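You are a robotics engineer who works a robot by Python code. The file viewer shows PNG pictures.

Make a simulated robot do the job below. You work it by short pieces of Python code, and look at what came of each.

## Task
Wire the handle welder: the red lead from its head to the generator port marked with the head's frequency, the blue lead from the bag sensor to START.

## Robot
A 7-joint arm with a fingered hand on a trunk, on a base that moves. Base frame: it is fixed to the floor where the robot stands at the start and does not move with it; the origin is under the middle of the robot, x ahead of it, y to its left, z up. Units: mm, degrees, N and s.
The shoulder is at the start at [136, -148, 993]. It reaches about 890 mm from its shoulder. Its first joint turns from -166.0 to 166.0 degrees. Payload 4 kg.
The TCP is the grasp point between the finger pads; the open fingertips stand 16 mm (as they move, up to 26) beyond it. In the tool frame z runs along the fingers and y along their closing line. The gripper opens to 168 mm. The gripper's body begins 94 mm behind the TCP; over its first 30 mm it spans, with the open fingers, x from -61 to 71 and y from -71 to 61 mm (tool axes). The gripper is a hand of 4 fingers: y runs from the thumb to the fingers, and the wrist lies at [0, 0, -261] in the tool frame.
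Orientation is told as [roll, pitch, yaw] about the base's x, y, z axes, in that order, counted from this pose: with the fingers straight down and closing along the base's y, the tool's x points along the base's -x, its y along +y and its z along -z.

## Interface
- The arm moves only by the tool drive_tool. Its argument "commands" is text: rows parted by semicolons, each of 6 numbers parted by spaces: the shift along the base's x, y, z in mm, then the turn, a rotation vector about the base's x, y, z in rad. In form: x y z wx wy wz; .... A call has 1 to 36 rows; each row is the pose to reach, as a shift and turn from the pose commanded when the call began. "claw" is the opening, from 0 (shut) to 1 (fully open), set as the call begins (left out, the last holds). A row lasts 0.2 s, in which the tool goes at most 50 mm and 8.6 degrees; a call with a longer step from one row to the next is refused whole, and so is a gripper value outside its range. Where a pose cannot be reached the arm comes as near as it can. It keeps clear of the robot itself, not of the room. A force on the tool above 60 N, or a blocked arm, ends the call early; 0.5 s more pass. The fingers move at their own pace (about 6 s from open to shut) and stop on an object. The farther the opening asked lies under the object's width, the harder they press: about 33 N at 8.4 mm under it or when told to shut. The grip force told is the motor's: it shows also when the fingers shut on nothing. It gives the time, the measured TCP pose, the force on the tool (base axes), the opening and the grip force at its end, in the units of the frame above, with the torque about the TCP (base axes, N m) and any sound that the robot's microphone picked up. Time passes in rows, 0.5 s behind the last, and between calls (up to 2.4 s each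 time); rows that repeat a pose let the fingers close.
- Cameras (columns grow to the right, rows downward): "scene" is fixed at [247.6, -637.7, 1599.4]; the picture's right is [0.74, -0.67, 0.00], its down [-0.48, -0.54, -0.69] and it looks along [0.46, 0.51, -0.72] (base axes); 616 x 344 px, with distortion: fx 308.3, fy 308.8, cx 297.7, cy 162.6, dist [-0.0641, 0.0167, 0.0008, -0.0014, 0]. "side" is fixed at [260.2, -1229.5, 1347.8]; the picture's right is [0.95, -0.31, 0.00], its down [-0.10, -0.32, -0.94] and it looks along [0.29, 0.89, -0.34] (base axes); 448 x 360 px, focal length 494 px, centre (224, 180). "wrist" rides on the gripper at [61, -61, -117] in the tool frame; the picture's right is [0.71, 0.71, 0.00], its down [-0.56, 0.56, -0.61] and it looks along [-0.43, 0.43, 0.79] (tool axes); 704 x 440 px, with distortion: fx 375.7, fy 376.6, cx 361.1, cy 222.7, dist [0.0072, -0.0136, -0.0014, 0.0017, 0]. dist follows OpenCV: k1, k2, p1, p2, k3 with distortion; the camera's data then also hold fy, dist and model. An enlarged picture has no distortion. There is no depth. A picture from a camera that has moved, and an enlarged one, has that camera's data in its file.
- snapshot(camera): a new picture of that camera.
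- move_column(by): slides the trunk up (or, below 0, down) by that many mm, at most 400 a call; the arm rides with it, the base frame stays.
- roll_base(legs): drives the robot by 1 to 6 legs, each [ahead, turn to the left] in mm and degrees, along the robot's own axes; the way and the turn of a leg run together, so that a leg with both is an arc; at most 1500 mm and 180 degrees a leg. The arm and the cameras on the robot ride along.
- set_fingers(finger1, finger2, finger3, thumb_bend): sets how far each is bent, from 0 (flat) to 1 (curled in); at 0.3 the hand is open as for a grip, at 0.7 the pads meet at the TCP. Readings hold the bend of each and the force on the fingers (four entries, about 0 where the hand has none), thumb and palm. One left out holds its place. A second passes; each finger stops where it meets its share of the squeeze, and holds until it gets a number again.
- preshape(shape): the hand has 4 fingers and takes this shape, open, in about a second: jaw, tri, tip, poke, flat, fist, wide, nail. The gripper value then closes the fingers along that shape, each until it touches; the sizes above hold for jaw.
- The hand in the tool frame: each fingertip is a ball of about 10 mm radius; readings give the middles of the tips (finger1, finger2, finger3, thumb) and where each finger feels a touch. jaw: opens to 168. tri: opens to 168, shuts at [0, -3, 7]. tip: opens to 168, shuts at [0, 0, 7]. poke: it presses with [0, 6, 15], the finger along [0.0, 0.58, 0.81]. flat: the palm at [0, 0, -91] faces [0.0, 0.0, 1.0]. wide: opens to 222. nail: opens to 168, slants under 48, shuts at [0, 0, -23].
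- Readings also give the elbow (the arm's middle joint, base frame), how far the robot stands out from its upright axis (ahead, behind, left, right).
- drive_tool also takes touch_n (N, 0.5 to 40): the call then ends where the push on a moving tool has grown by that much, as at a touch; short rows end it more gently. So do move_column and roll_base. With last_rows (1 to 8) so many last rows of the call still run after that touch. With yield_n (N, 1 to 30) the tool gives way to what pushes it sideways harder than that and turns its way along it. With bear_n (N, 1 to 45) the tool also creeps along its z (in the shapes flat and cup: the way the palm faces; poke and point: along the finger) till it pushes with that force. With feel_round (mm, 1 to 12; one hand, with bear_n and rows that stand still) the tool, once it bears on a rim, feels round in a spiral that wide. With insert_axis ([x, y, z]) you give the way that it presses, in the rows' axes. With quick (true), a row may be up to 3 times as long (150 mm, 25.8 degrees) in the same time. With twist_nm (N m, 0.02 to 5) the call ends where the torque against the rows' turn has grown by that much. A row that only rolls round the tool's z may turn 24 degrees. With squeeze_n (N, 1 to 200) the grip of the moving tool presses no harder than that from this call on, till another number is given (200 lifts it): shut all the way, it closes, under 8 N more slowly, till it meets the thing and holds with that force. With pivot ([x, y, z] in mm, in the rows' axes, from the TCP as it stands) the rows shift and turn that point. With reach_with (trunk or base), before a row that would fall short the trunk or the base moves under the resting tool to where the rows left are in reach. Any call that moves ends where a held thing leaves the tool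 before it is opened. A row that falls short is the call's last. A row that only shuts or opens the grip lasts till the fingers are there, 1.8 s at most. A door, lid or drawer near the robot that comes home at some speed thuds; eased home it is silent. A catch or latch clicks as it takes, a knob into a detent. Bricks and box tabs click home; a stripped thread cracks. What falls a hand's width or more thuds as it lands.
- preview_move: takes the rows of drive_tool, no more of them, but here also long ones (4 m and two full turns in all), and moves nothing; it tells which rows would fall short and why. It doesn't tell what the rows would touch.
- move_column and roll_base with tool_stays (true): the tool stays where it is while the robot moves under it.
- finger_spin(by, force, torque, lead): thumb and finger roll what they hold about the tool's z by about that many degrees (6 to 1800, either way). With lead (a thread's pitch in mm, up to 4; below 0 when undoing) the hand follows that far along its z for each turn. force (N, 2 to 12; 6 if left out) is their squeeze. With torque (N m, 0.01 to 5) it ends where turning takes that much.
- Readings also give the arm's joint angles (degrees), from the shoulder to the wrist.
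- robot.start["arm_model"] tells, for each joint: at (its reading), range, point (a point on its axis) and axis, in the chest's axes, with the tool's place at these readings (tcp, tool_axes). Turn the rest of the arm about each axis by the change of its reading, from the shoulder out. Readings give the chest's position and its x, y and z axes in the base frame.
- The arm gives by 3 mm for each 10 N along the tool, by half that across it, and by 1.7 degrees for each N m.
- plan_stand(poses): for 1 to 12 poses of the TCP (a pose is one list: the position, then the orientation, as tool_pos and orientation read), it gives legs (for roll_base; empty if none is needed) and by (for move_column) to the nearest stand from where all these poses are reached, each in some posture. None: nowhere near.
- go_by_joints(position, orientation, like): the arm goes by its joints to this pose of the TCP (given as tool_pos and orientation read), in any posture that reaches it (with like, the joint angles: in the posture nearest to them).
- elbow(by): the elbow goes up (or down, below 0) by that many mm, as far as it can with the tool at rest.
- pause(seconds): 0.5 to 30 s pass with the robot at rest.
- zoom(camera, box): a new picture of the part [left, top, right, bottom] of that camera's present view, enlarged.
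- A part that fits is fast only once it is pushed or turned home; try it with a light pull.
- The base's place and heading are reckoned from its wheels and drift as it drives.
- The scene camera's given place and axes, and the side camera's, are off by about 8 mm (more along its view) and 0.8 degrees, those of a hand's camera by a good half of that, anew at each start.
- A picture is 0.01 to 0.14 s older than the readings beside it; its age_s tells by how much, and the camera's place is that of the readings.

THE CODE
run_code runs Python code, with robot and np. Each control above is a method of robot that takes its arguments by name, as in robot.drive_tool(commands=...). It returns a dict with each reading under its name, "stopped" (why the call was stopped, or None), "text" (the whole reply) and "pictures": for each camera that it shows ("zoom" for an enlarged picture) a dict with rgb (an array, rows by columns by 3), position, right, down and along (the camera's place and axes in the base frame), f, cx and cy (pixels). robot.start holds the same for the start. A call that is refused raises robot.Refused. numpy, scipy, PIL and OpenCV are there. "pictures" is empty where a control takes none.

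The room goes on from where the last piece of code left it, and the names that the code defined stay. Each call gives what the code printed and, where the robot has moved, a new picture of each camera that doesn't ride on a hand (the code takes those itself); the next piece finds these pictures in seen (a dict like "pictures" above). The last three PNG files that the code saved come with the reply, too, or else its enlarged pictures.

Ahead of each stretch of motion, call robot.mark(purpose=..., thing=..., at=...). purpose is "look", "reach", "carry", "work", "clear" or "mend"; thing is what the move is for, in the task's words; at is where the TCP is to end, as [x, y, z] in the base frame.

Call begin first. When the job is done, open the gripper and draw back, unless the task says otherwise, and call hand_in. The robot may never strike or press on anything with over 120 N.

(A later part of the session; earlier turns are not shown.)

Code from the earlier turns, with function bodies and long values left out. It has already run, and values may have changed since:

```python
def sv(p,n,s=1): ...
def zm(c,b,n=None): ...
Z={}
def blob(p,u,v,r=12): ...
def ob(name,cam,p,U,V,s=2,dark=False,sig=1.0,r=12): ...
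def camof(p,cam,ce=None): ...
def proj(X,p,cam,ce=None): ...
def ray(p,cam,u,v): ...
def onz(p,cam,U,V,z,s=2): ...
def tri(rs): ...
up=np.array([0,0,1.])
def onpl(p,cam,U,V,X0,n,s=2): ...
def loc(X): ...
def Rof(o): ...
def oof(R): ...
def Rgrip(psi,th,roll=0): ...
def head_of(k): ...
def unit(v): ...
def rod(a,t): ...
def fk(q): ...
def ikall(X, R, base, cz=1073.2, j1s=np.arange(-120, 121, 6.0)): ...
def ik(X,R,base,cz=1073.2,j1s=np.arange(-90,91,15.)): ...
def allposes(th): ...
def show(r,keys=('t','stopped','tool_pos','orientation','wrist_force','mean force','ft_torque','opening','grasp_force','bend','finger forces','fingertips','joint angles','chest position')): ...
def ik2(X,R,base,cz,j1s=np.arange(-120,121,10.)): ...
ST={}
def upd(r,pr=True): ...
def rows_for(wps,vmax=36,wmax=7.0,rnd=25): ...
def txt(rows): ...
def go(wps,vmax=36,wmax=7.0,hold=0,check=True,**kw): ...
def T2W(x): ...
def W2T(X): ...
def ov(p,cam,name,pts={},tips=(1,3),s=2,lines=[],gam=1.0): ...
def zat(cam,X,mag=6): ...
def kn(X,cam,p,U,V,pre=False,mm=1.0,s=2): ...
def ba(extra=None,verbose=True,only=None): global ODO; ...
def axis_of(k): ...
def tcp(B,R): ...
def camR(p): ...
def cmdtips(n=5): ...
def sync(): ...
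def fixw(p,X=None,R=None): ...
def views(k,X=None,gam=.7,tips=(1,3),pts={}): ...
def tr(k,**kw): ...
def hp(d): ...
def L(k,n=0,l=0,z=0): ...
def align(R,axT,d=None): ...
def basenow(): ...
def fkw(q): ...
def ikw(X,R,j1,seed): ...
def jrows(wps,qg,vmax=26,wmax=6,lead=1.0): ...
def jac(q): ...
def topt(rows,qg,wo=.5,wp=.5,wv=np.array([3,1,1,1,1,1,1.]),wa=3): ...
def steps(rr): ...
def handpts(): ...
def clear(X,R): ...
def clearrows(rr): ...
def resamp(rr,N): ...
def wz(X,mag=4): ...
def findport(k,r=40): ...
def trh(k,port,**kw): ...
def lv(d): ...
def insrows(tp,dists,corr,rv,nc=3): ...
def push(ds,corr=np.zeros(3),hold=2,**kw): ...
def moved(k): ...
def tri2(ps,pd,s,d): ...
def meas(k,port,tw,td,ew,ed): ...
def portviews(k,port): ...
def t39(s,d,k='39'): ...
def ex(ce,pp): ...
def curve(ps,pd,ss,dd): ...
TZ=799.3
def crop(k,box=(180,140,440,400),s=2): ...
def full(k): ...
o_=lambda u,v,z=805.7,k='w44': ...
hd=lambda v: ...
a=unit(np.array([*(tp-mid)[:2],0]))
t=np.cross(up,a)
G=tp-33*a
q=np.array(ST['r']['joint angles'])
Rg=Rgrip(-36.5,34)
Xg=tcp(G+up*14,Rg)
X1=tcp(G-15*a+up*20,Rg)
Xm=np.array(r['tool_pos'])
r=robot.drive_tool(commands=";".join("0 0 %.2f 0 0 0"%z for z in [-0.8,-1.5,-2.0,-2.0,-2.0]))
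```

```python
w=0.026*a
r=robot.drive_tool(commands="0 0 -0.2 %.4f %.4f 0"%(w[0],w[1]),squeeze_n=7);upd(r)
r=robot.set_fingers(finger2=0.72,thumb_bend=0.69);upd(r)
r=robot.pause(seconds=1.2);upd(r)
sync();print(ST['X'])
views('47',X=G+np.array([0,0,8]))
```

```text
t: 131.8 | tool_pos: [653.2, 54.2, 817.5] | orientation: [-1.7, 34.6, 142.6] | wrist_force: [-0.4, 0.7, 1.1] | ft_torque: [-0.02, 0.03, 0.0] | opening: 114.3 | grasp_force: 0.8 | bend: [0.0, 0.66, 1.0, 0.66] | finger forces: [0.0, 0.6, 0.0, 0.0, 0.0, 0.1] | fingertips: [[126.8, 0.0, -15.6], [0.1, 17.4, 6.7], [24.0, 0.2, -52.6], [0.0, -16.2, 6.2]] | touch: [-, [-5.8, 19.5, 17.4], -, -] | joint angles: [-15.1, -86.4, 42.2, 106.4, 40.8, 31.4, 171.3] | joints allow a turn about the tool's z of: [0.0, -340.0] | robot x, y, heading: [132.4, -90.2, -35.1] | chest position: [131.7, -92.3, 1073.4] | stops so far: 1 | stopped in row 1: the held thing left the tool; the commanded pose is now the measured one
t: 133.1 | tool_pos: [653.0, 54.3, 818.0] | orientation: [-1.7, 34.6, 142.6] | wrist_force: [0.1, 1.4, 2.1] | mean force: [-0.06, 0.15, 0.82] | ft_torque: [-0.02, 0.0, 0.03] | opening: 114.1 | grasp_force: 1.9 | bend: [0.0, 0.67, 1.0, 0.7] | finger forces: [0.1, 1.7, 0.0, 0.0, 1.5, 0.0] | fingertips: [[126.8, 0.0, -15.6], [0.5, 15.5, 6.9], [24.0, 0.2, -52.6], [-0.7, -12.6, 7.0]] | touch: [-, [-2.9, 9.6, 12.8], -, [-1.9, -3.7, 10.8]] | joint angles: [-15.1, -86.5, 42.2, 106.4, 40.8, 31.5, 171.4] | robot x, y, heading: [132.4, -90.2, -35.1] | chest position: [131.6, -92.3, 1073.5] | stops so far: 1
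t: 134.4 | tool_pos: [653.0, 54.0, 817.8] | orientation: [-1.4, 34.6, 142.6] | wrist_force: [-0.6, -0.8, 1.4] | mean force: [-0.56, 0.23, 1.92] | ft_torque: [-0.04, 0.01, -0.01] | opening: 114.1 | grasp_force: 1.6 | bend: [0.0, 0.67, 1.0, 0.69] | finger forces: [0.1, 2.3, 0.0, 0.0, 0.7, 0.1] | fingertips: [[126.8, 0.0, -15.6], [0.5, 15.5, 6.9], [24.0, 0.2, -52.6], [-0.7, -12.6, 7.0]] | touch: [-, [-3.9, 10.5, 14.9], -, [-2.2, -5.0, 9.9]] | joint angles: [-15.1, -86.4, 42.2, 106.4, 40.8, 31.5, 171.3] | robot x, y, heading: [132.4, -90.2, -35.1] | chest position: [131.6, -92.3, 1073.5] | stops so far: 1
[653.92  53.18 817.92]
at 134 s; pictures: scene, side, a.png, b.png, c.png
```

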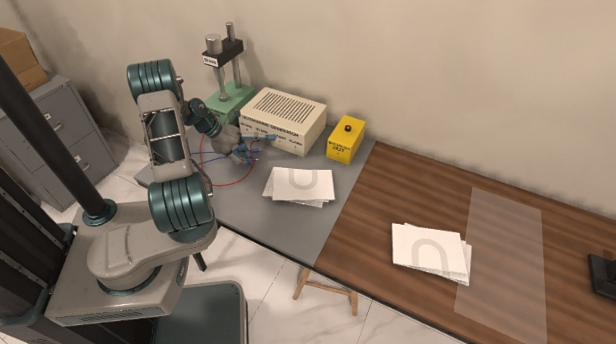

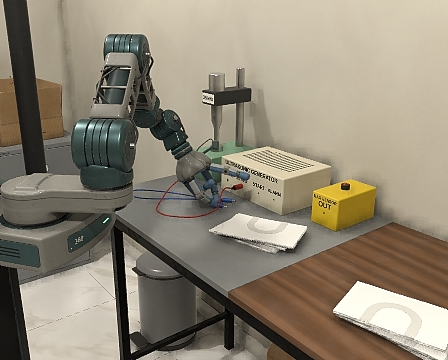

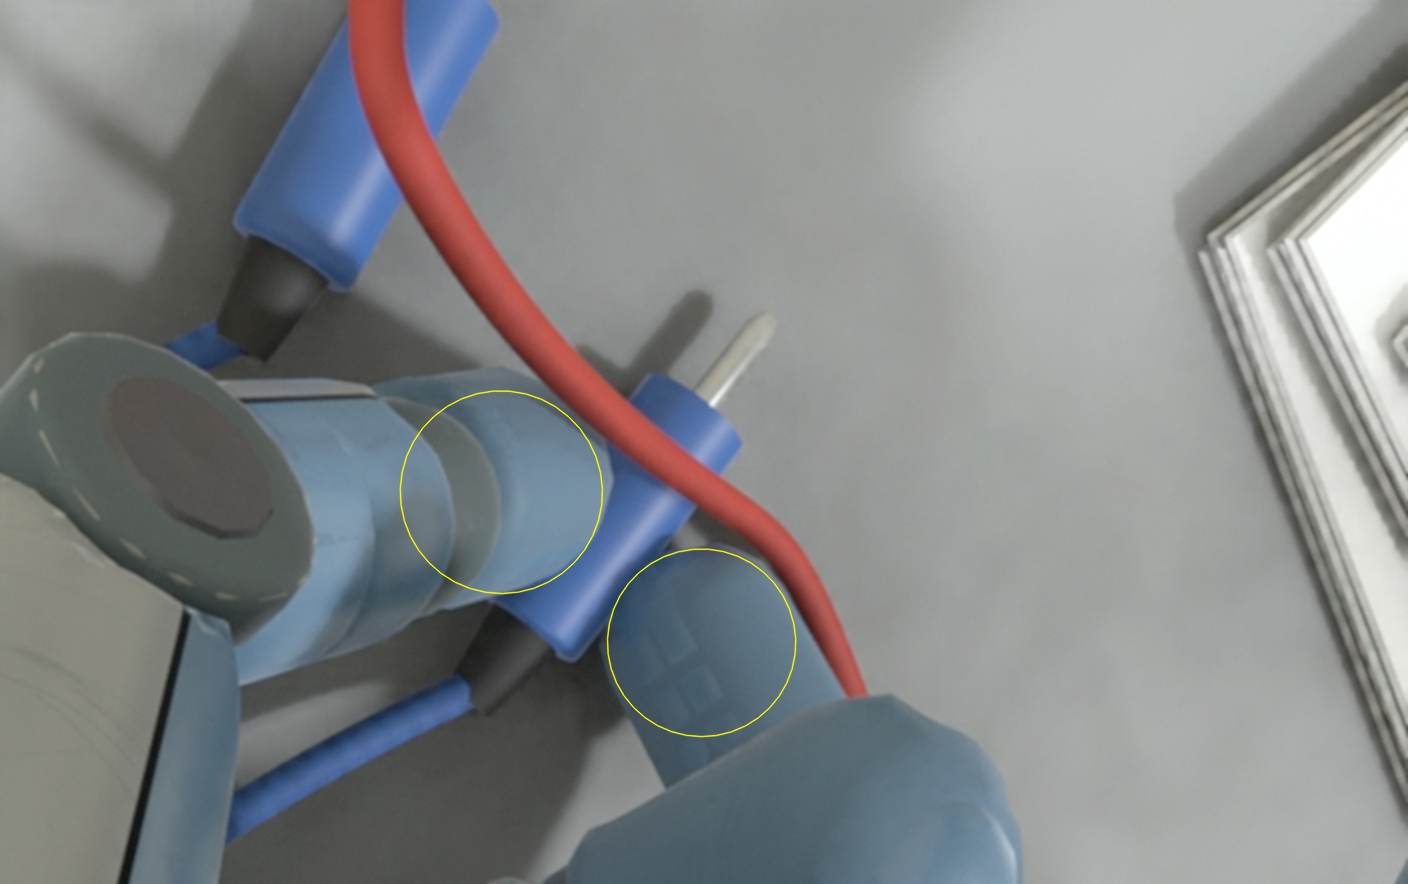

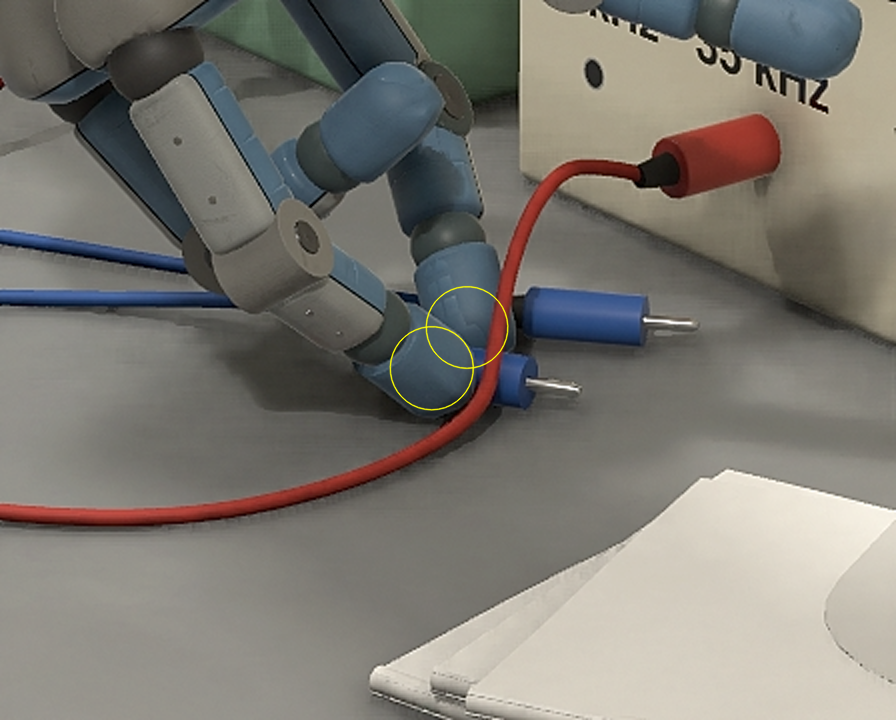

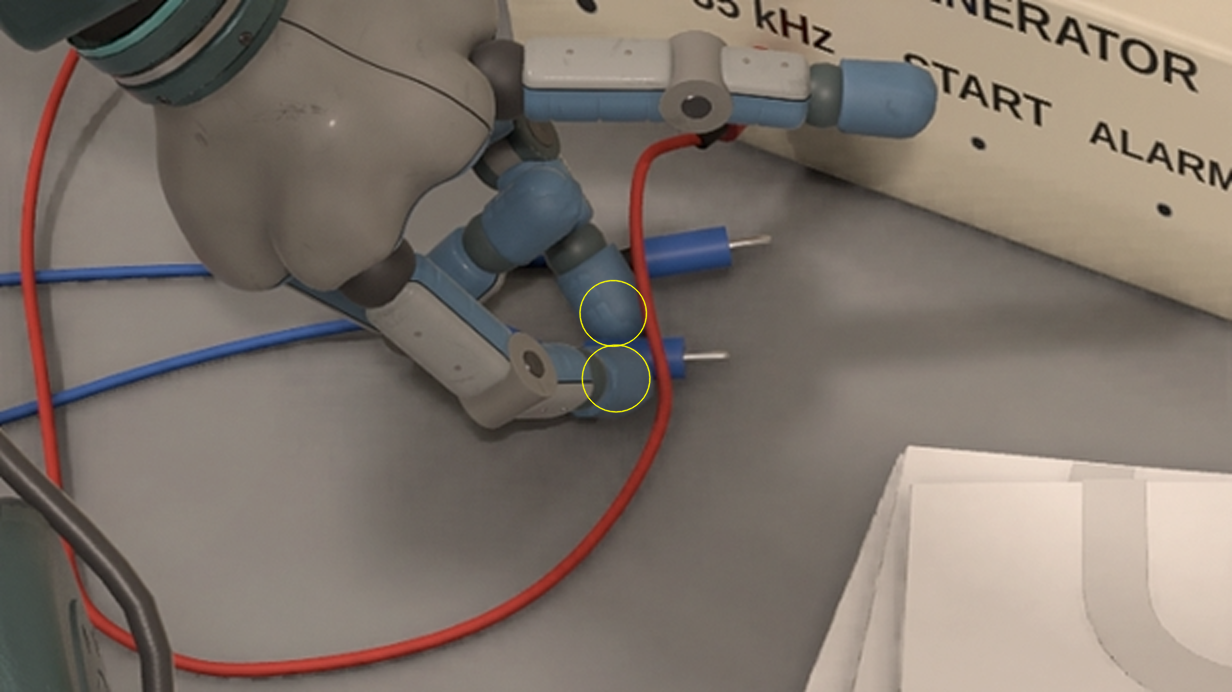

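```python
w=-0.012*a
r=robot.drive_tool(commands=";".join("0 0 %.2f %.4f %.4f 0"%(z,w[0],w[1]) for z in [-1.2,-2.2,-2.9,-2.9]));upd(r)
r=robot.set_fingers(finger2=0.72,thumb_bend=0.70);upd(r)
sync();print(ST['X'])
views('48',X=G+np.array([0,0,8]))
```

```text
t: 135.4 | tool_pos: [653.1, 54.5, 817.9] | orientation: [-1.0, 34.5, 142.9] | wrist_force: [0.4, -1.3, 0.9] | ft_torque: [-0.04, -0.01, -0.01] | opening: 114.1 | grasp_force: 1.2 | bend: [0.0, 0.67, 1.0, 0.69] | finger forces: [0.0, 1.2, 0.0, 0.0, 0.6, 0.1] | fingertips: [[126.8, 0.0, -15.6], [0.5, 15.5, 6.9], [24.0, 0.2, -52.6], [-0.7, -12.6, 7.0]] | touch: [-, [-2.9, 9.1, 11.8], -, [-2.3, -4.3, 10.0]] | joint angles: [-15.4, -86.0, 42.3, 106.0, 40.9, 32.1, 170.8] | joints allow a turn about the tool's z of: [0.0, -340.0] | robot x, y, heading: [132.4, -90.2, -35.1] | chest position: [131.6, -92.3, 1073.4] | stops so far: 1 | stopped in row 1: the held thing left the tool; the commanded pose is now the measured one
t: 136.4 | tool_pos: [653.7, 54.8, 818.4] | orientation: [-1.1, 34.5, 142.8] | wrist_force: [1.4, -0.3, 1.4] | mean force: [-0.19, 0.2, 1.72] | ft_torque: [0.01, 0.0, -0.01] | opening: 114.2 | grasp_force: 4.2 | bend: [0.0, 0.67, 1.0, 0.7] | finger forces: [0.0, 3.5, 0.0, 0.0, 4.5, 0.0] | fingertips: [[126.8, 0.0, -15.6], [0.5, 15.5, 6.9], [24.0, 0.2, -52.6], [-0.8, -8.3, 7.2]] | touch: [-, [-1.8, 8.9, 9.5], -, [-2.6, -3.1, 10.0]] | joint angles: [-15.4, -86.0, 42.3, 106.0, 40.9, 32.0, 170.8] | robot x, y, heading: [132.4, -90.2, -35.1] | chest position: [131.6, -92.2, 1073.5] | stops so far: 1
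[653.46  53.46 818.57]
at 137 s; pictures: scene, side, a.png, b.png, c.png
```

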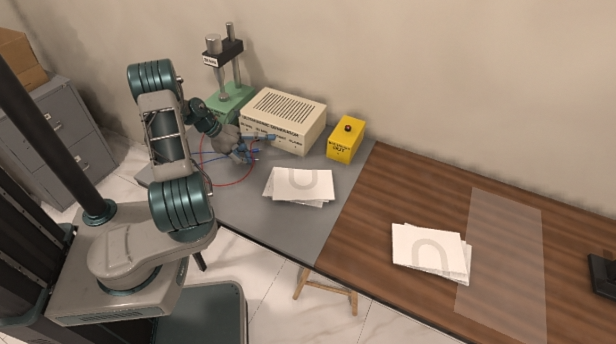

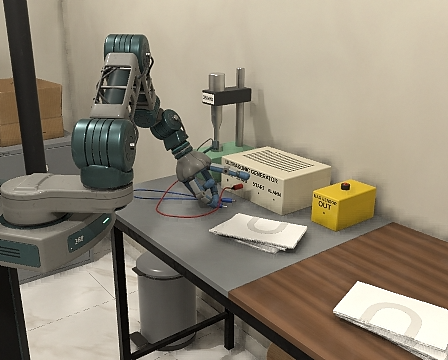

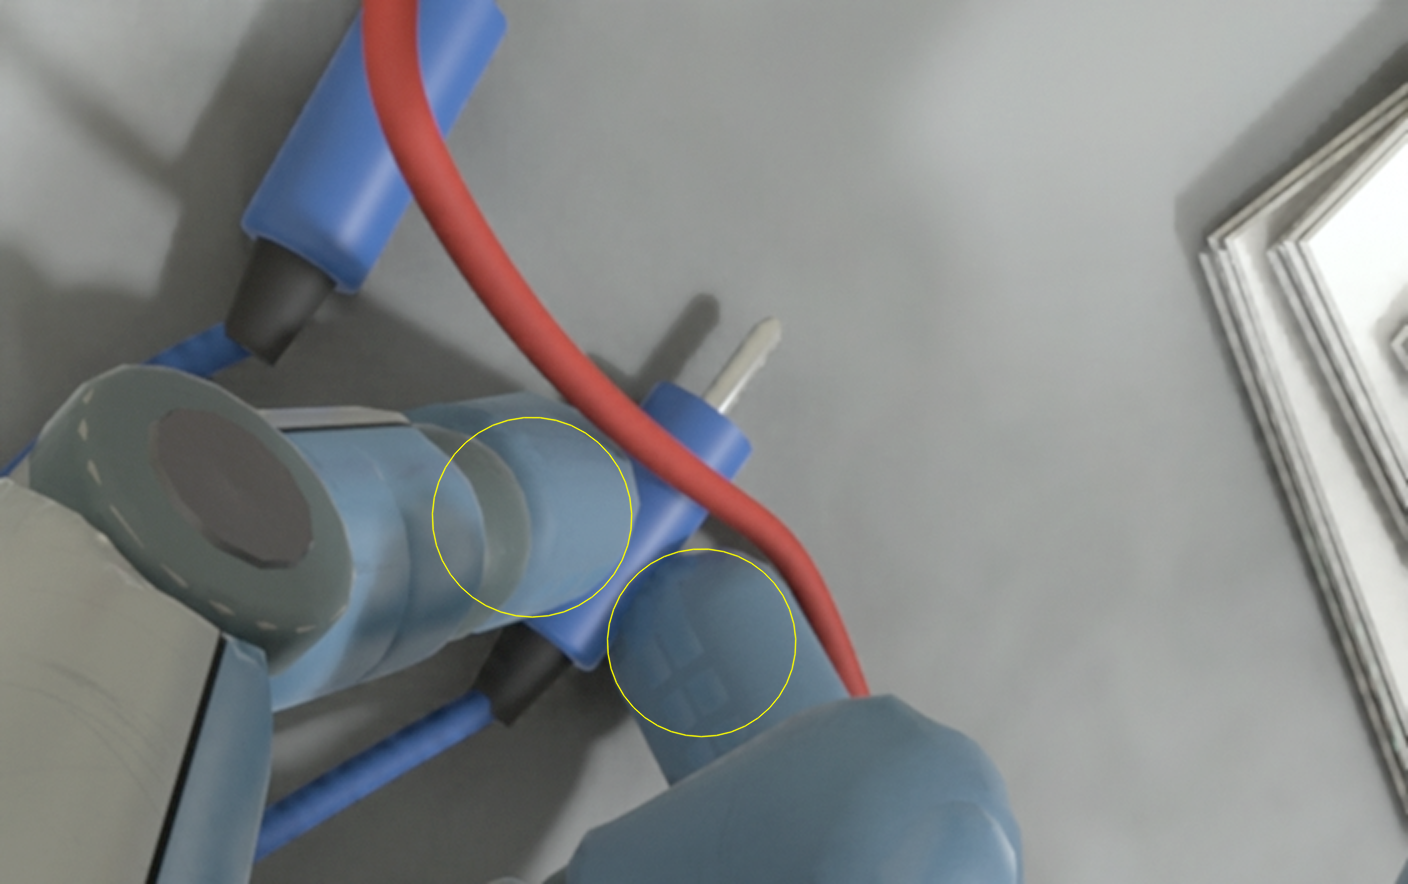

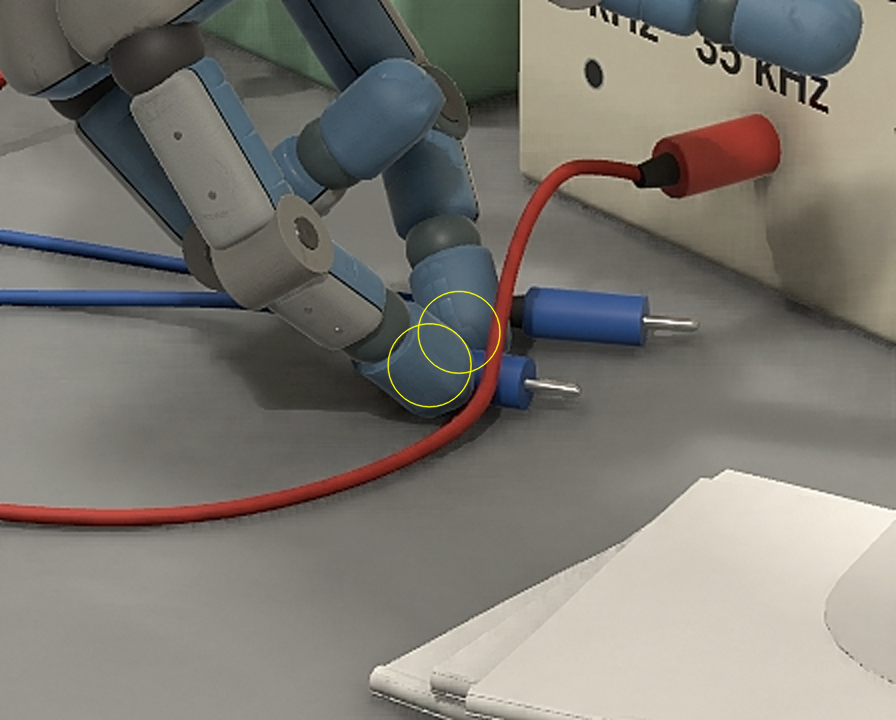

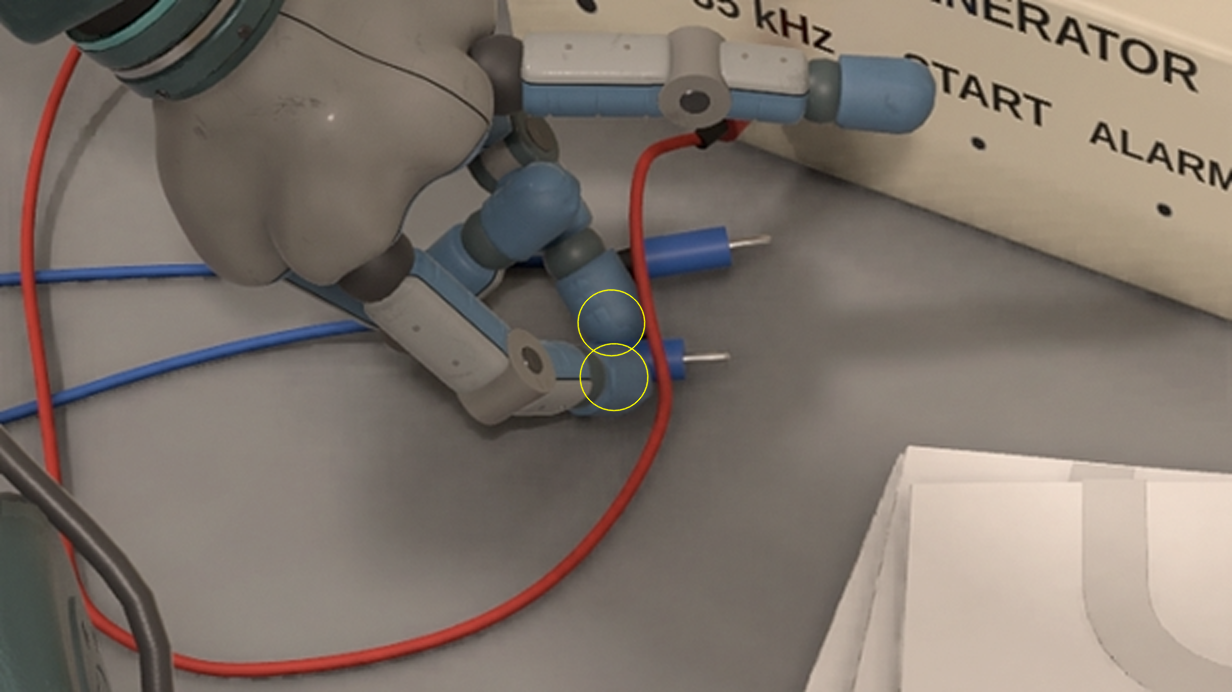

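```python
r=robot.drive_tool(commands=";".join("0 0 %.2f 0 0 0"%z for z in [-1.2,-2.4,-3.4,-4.2,-4.8,-4.8,-4.8]));upd(r)
sync();print(ST['X'])
views('49',X=G+np.array([0,0,8]))
```

```text
t: 138.3 | tool_pos: [653.4, 54.5, 817.9] | orientation: [-1.2, 34.9, 142.7] | wrist_force: [0.7, -0.2, 2.4] | ft_torque: [0.02, -0.03, -0.01] | opening: 114.2 | grasp_force: 3.0 | bend: [0.0, 0.67, 1.0, 0.7] | finger forces: [0.0, 2.6, 0.1, 0.0, 2.6, 0.0] | fingertips: [[126.8, 0.0, -15.6], [0.0, 16.2, 7.3], [24.0, 0.2, -52.6], [0.2, -9.9, 7.9]] | touch: [-, [-2.2, 9.5, 9.8], -, [-2.3, -3.1, 9.6]] | joint angles: [-15.6, -86.1, 42.5, 106.0, 41.2, 31.9, 171.1] | joints allow a turn about the tool's z of: [0.0, -340.0] | robot x, y, heading: [132.4, -90.2, -35.1] | chest position: [131.5, -92.3, 1073.3] | stops so far: 1 | stopped in row 6: the held thing left the tool; the commanded pose is now the measured one
[653.94  54.09 817.71]
at 138 s; pictures: scene, side, a.png, b.png, c.png
```

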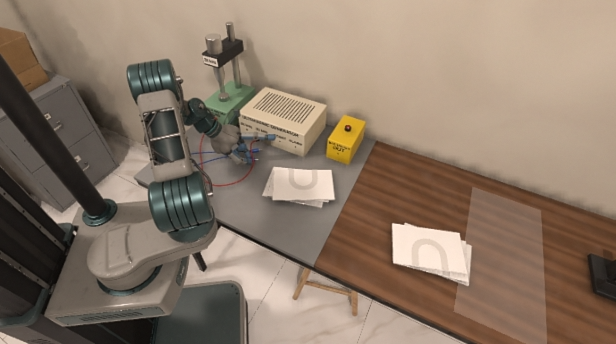

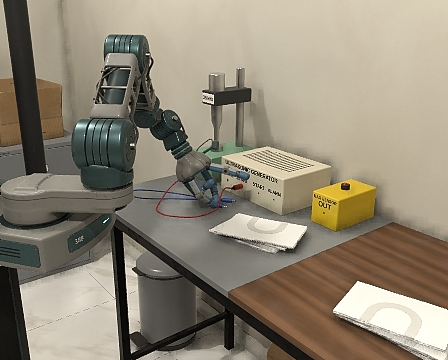

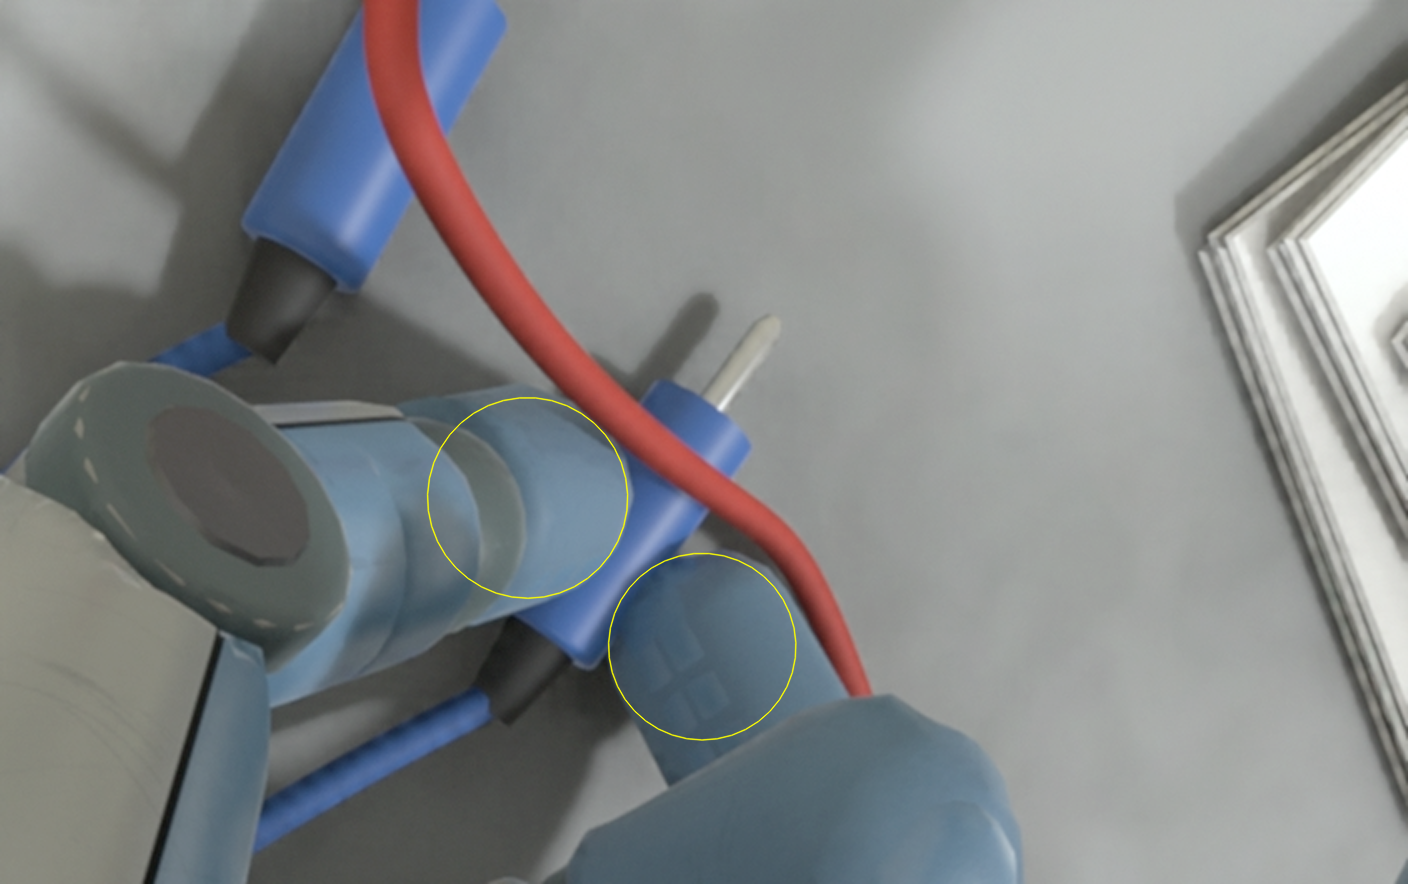

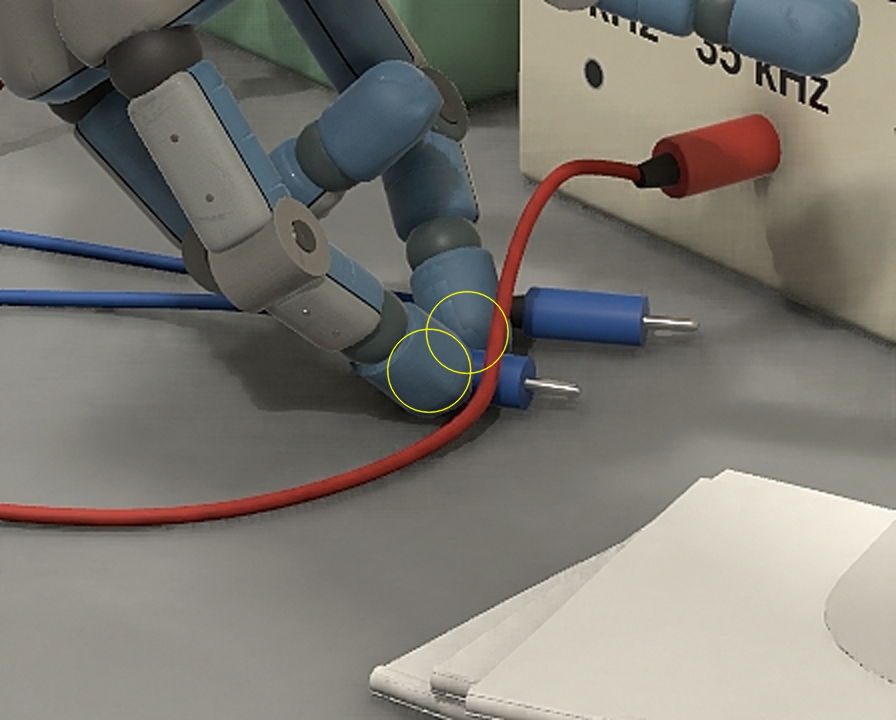

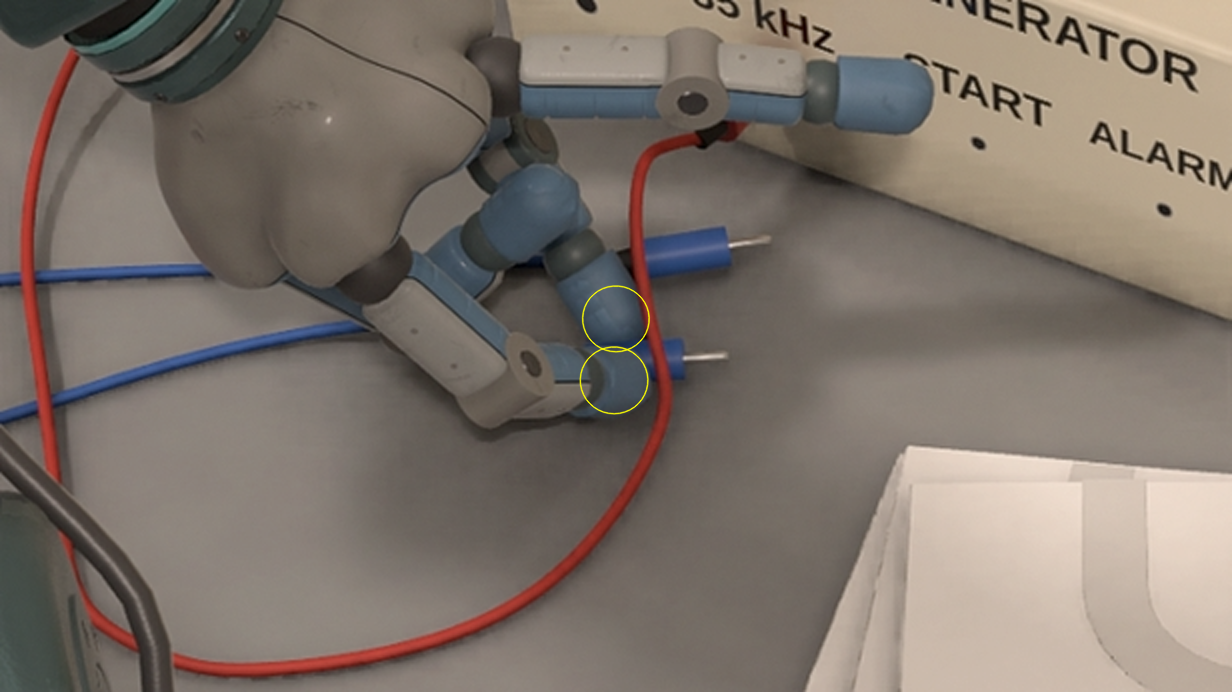

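```python
robot.mark(purpose="carry",thing="blue lead plug to the bag sensor OUT port",at=[float(v) for v in L('out',-48,0,10)])
r=robot.drive_tool(commands=";".join("0 0 %.2f 0 0 0"%z for z in [0.8,1.6,2.6,3.6]));upd(r)
sync();print(ST['X'])
views('50',X=G+np.array([0,0,8]))
```

```text
t: 139.6 | tool_pos: [653.1, 54.8, 820.5] | orientation: [-1.2, 34.9, 142.7] | wrist_force: [-0.3, 0.1, 1.0] | ft_torque: [-0.03, 0.02, -0.01] | opening: 114.2 | grasp_force: 0.8 | bend: [0.0, 0.67, 1.0, 0.7] | finger forces: [0.0, 0.7, 0.0, 0.1, 0.3, 0.1] | fingertips: [[126.8, 0.0, -15.6], [0.5, 14.9, 6.0], [24.0, 0.2, -52.6], [0.2, -9.9, 7.9]] | touch: [-, [-3.0, 6.9, 11.3], -, [-2.9, -3.0, 10.3]] | joint angles: [-15.6, -86.1, 42.1, 106.0, 41.3, 32.2, 170.8] | joints allow a turn about the tool's z of: [0.0, -340.0] | robot x, y, heading: [132.4, -90.2, -35.1] | chest position: [131.7, -92.3, 1073.5] | stops so far: 1
[653.96  53.99 820.97]
at 140 s; pictures: scene, side, a.png, b.png, c.png
```

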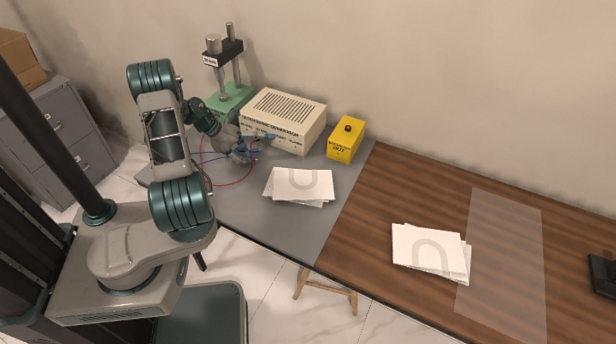

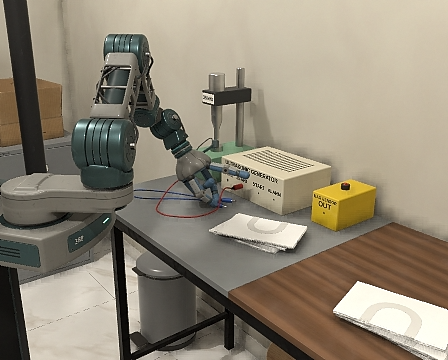

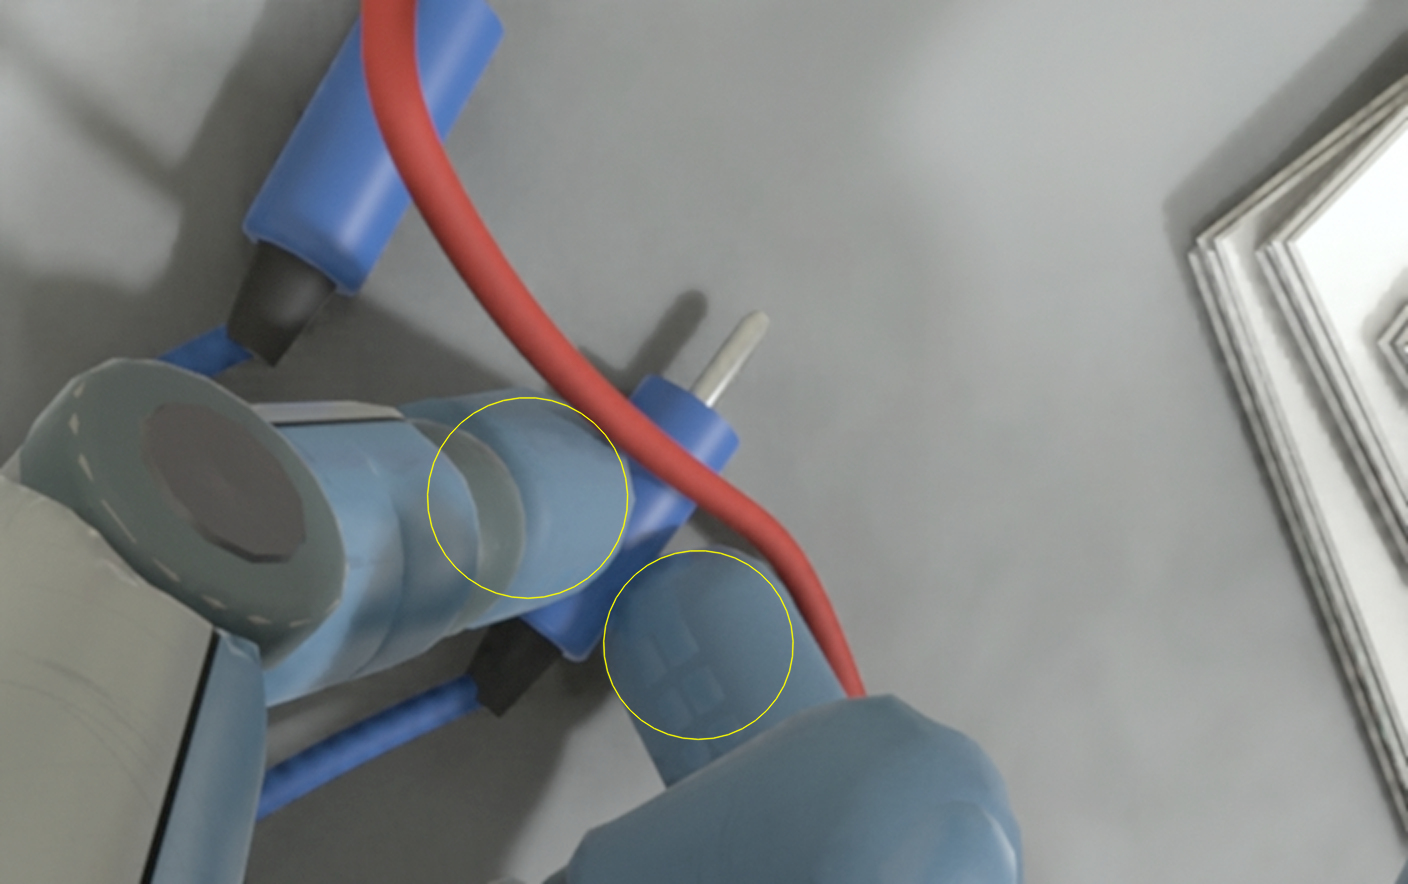

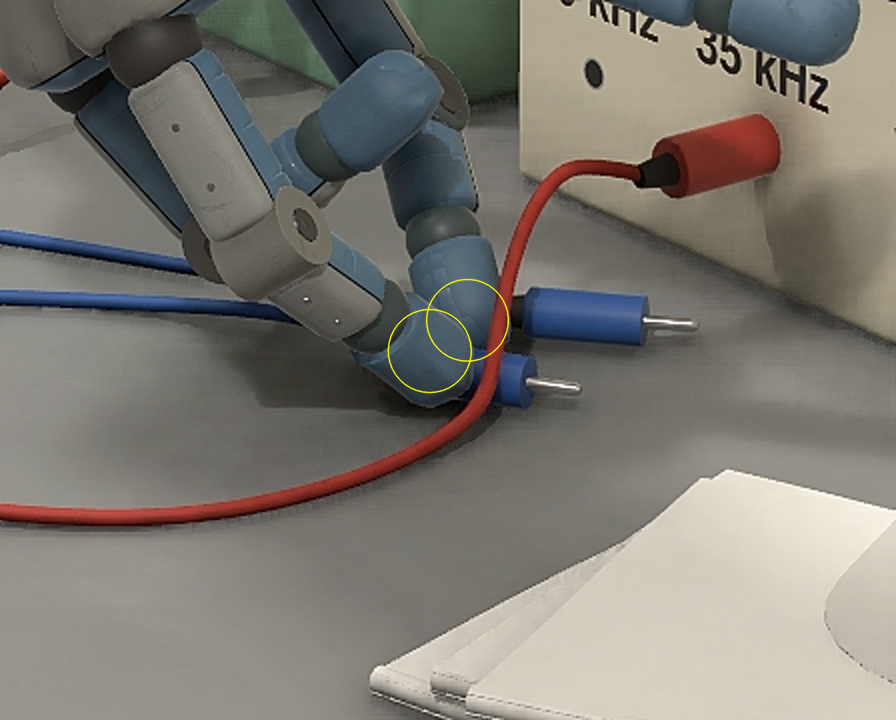

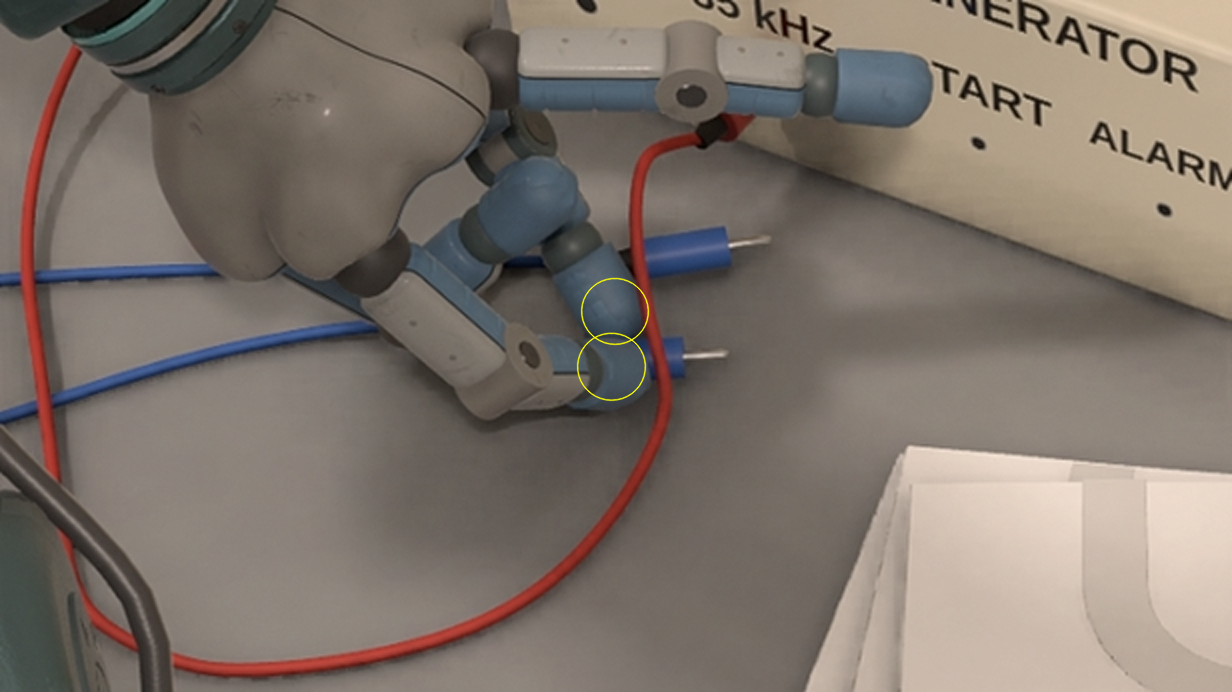

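```python
tp=o_(760,318,806.2,'w50');en=o_(487,693,806.2,'w50')
a=unit(np.array([*(tp-en)[:2],0]));t=np.cross(up,a);print(tp,en,hd(a),np.linalg.norm(tp-en))
G=tp-32*a;G[2]=TZ
B=T2W(np.array([0,0,7.]));Bm=np.array(ST['r']['tool_pos'])+ST['R']@[0,0,7.]
print((B-G)@a,(B-G)@t,(Bm-G)@a,(Bm-G)@t)
d=-((Bm-G)@t)*t-((Bm-G)@a)*a*0.5
robot.mark(purpose="mend",thing="blue lead plug",at=[float(v) for v in ST['X']+d-6*up])
r=robot.drive_tool(commands="0 0 0 0 0 0",squeeze_n=200) if False else None
r=robot.set_fingers(finger2=0.66,thumb_bend=0.672);upd(r)
sync();z0=ST['X'][2]
zs=[819.5,818,816.5,815,813.5,812,811,811,811]
r=robot.drive_tool(commands=";".join("%.2f %.2f %.2f 0 0 0"%(d[0],d[1],z-z0) for z in zs),squeeze_n=200);upd(r)
sync();print(ST['X'])
views('51',X=G+np.array([0,0,8]))
```

```text
[682.79  28.78 806.2 ] [641.88  59.77 806.2 ] -37.150162575417504 51.323556048332534
-2.194280948350714 2.8263459727615574 -3.373802983772077 2.951607198693714
t: 140.6 | tool_pos: [653.2, 54.8, 820.2] | orientation: [-1.2, 34.9, 142.7] | wrist_force: [0.8, 0.2, 0.2] | mean force: [0.16, 0.01, 0.28] | ft_torque: [-0.01, 0.0, -0.03] | opening: 114.7 | grasp_force: 0.0 | bend: [0.0, 0.66, 1.0, 0.67] | finger forces: [0.0, 0.1, 0.0, 0.1, 0.0, 0.1] | fingertips: [[126.8, 0.0, -15.6], [0.2, 16.7, 6.9], [24.0, 0.2, -52.6], [-0.3, -15.3, 7.3]] | joint angles: [-15.6, -86.1, 42.2, 106.0, 41.3, 32.2, 170.9] | robot x, y, heading: [132.4, -90.2, -35.1] | chest position: [131.7, -92.3, 1073.5] | stops so far: 1
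t: 142.9 | tool_pos: [653.9, 50.0, 817.7] | orientation: [-1.0, 35.3, 142.7] | wrist_force: [1.3, -2.5, 19.2] | mean force: [1.08, -2.18, 18.53] | ft_torque: [-0.23, -0.03, 0.03] | opening: 114.5 | grasp_force: 9.6 | bend: [0.0, 0.66, 1.0, 0.68] | finger forces: [0.0, 14.3, 0.0, 0.0, 4.5, 0.0] | fingertips: [[126.8, 0.0, -15.6], [-0.1, 18.0, 6.3], [24.0, 0.2, -52.6], [-0.1, -14.6, 7.1]] | touch: [-, [-6.6, 18.6, 17.0], -, [-5.6, -14.6, 17.8]] | joint angles: [-15.5, -86.1, 42.9, 106.2, 41.5, 31.6, 171.3] | joints allow a turn about the tool's z of: [0.0, -340.0] | robot x, y, heading: [132.4, -90.2, -35.1] | chest position: [131.8, -92.7, 1073.0] | stops so far: 1
[654.14  50.54 810.73]
at 143 s; pictures: scene, side, a.png, b.png, c.png
```

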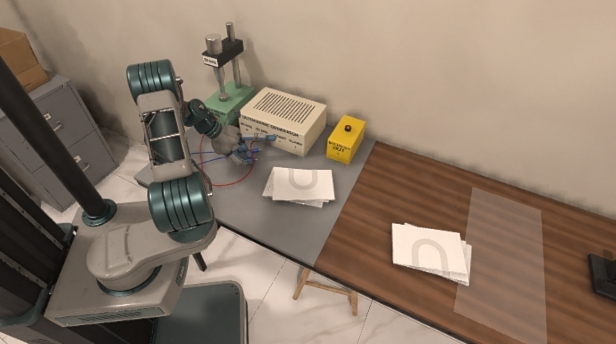

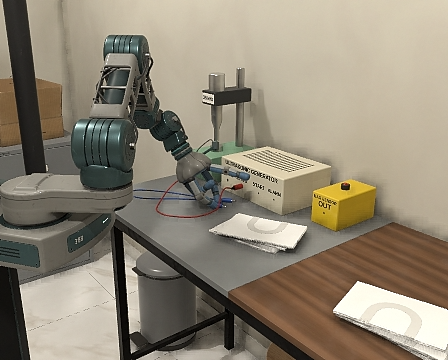

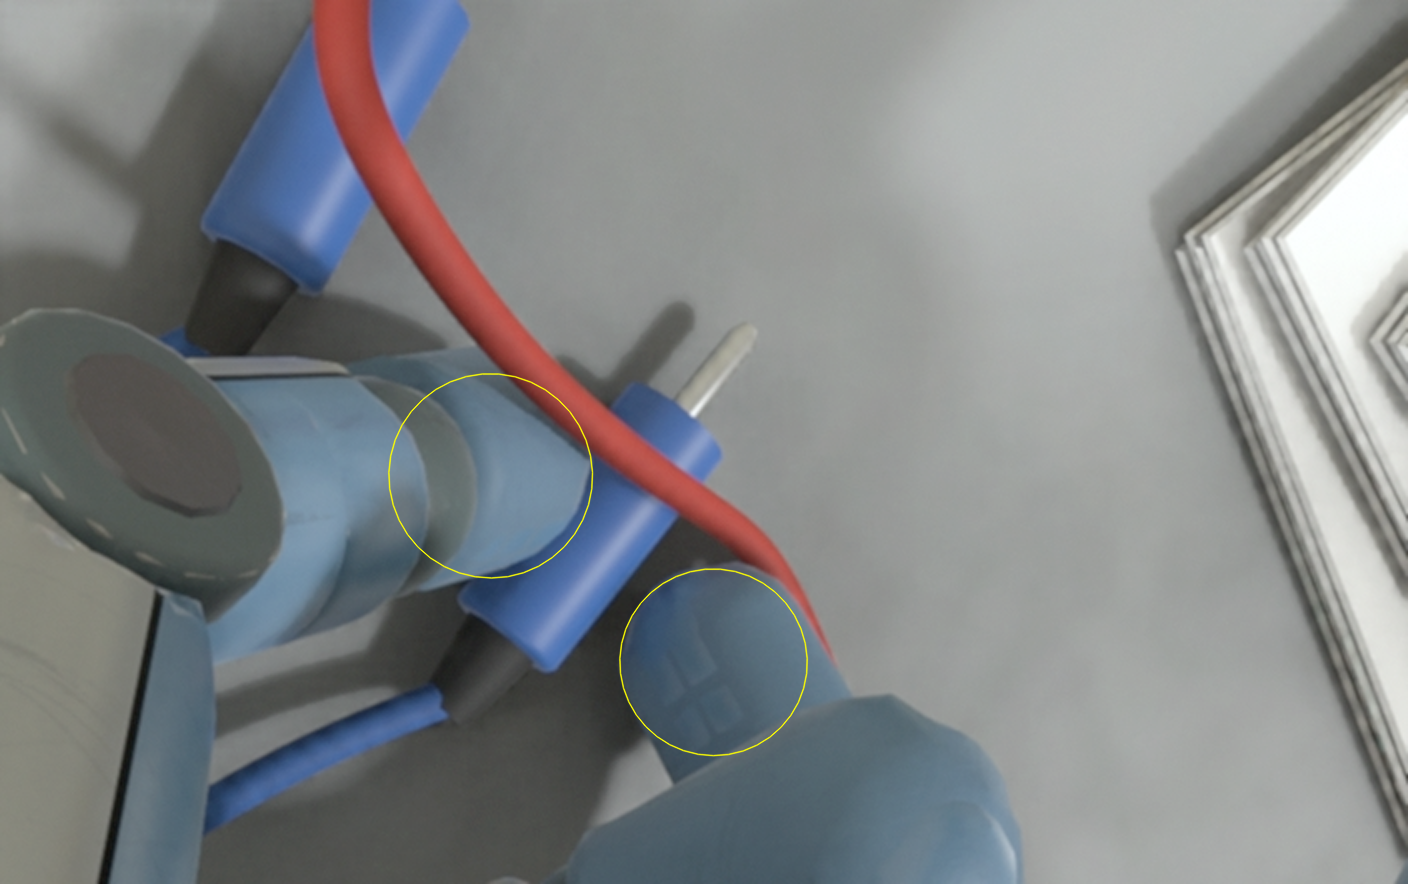

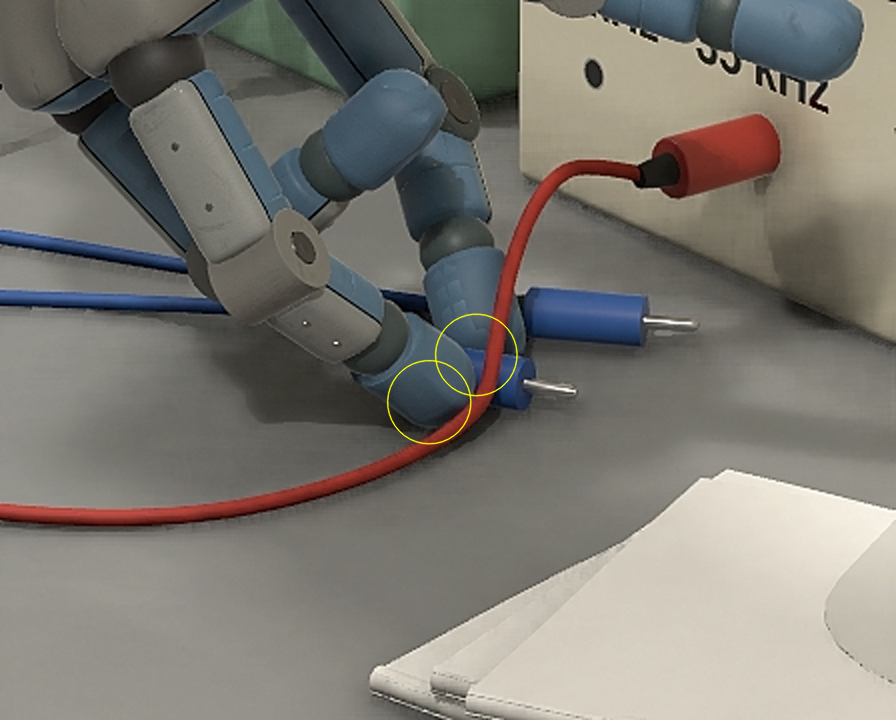

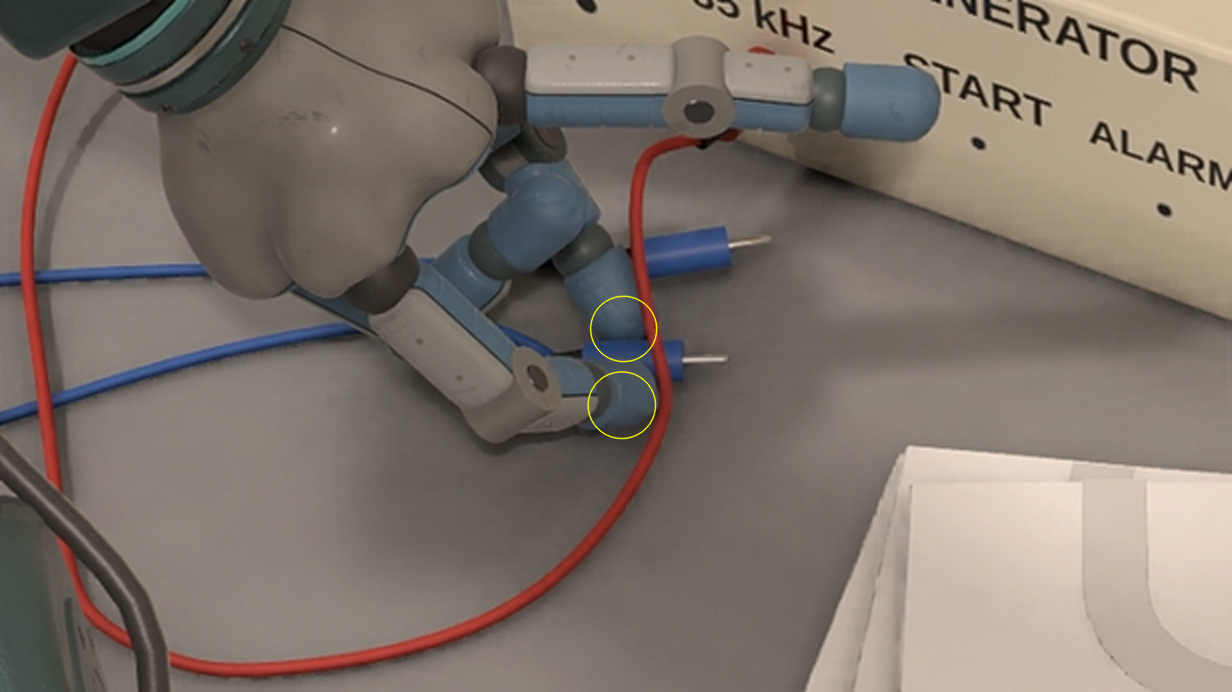

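```python
r=robot.set_fingers(finger2=0.678,thumb_bend=0.69);upd(r)
Z['w52a']=robot.snapshot(camera='wrist')['pictures']['wrist']
sv(Z['w52a'],'a.png',2)
```

```text
t: 144.4 | tool_pos: [653.9, 48.2, 814.8] | orientation: [-0.9, 35.1, 142.4] | wrist_force: [-2.1, -4.1, 10.4] | mean force: [-0.24, -2.83, 18.67] | ft_torque: [-0.1, -0.01, -0.02] | opening: 114.3 | grasp_force: 6.2 | bend: [0.0, 0.7, 1.0, 0.64] | finger forces: [0.1, 6.3, 0.0, 0.0, 6.7, 0.1] | fingertips: [[126.8, 0.0, -15.6], [-0.3, 10.8, 3.0], [24.0, 0.2, -52.6], [0.4, -17.6, 3.3]] | touch: [-, [-4.9, 10.7, 14.5], -, [-5.6, -16.0, 13.7]] | joint angles: [-15.3, -86.3, 43.0, 106.4, 41.2, 31.4, 171.7] | robot x, y, heading: [132.4, -90.2, -35.1] | chest position: [132.1, -92.7, 1072.8] | stops so far: 1
at 144 s; pictures: scene, side, a.png
```

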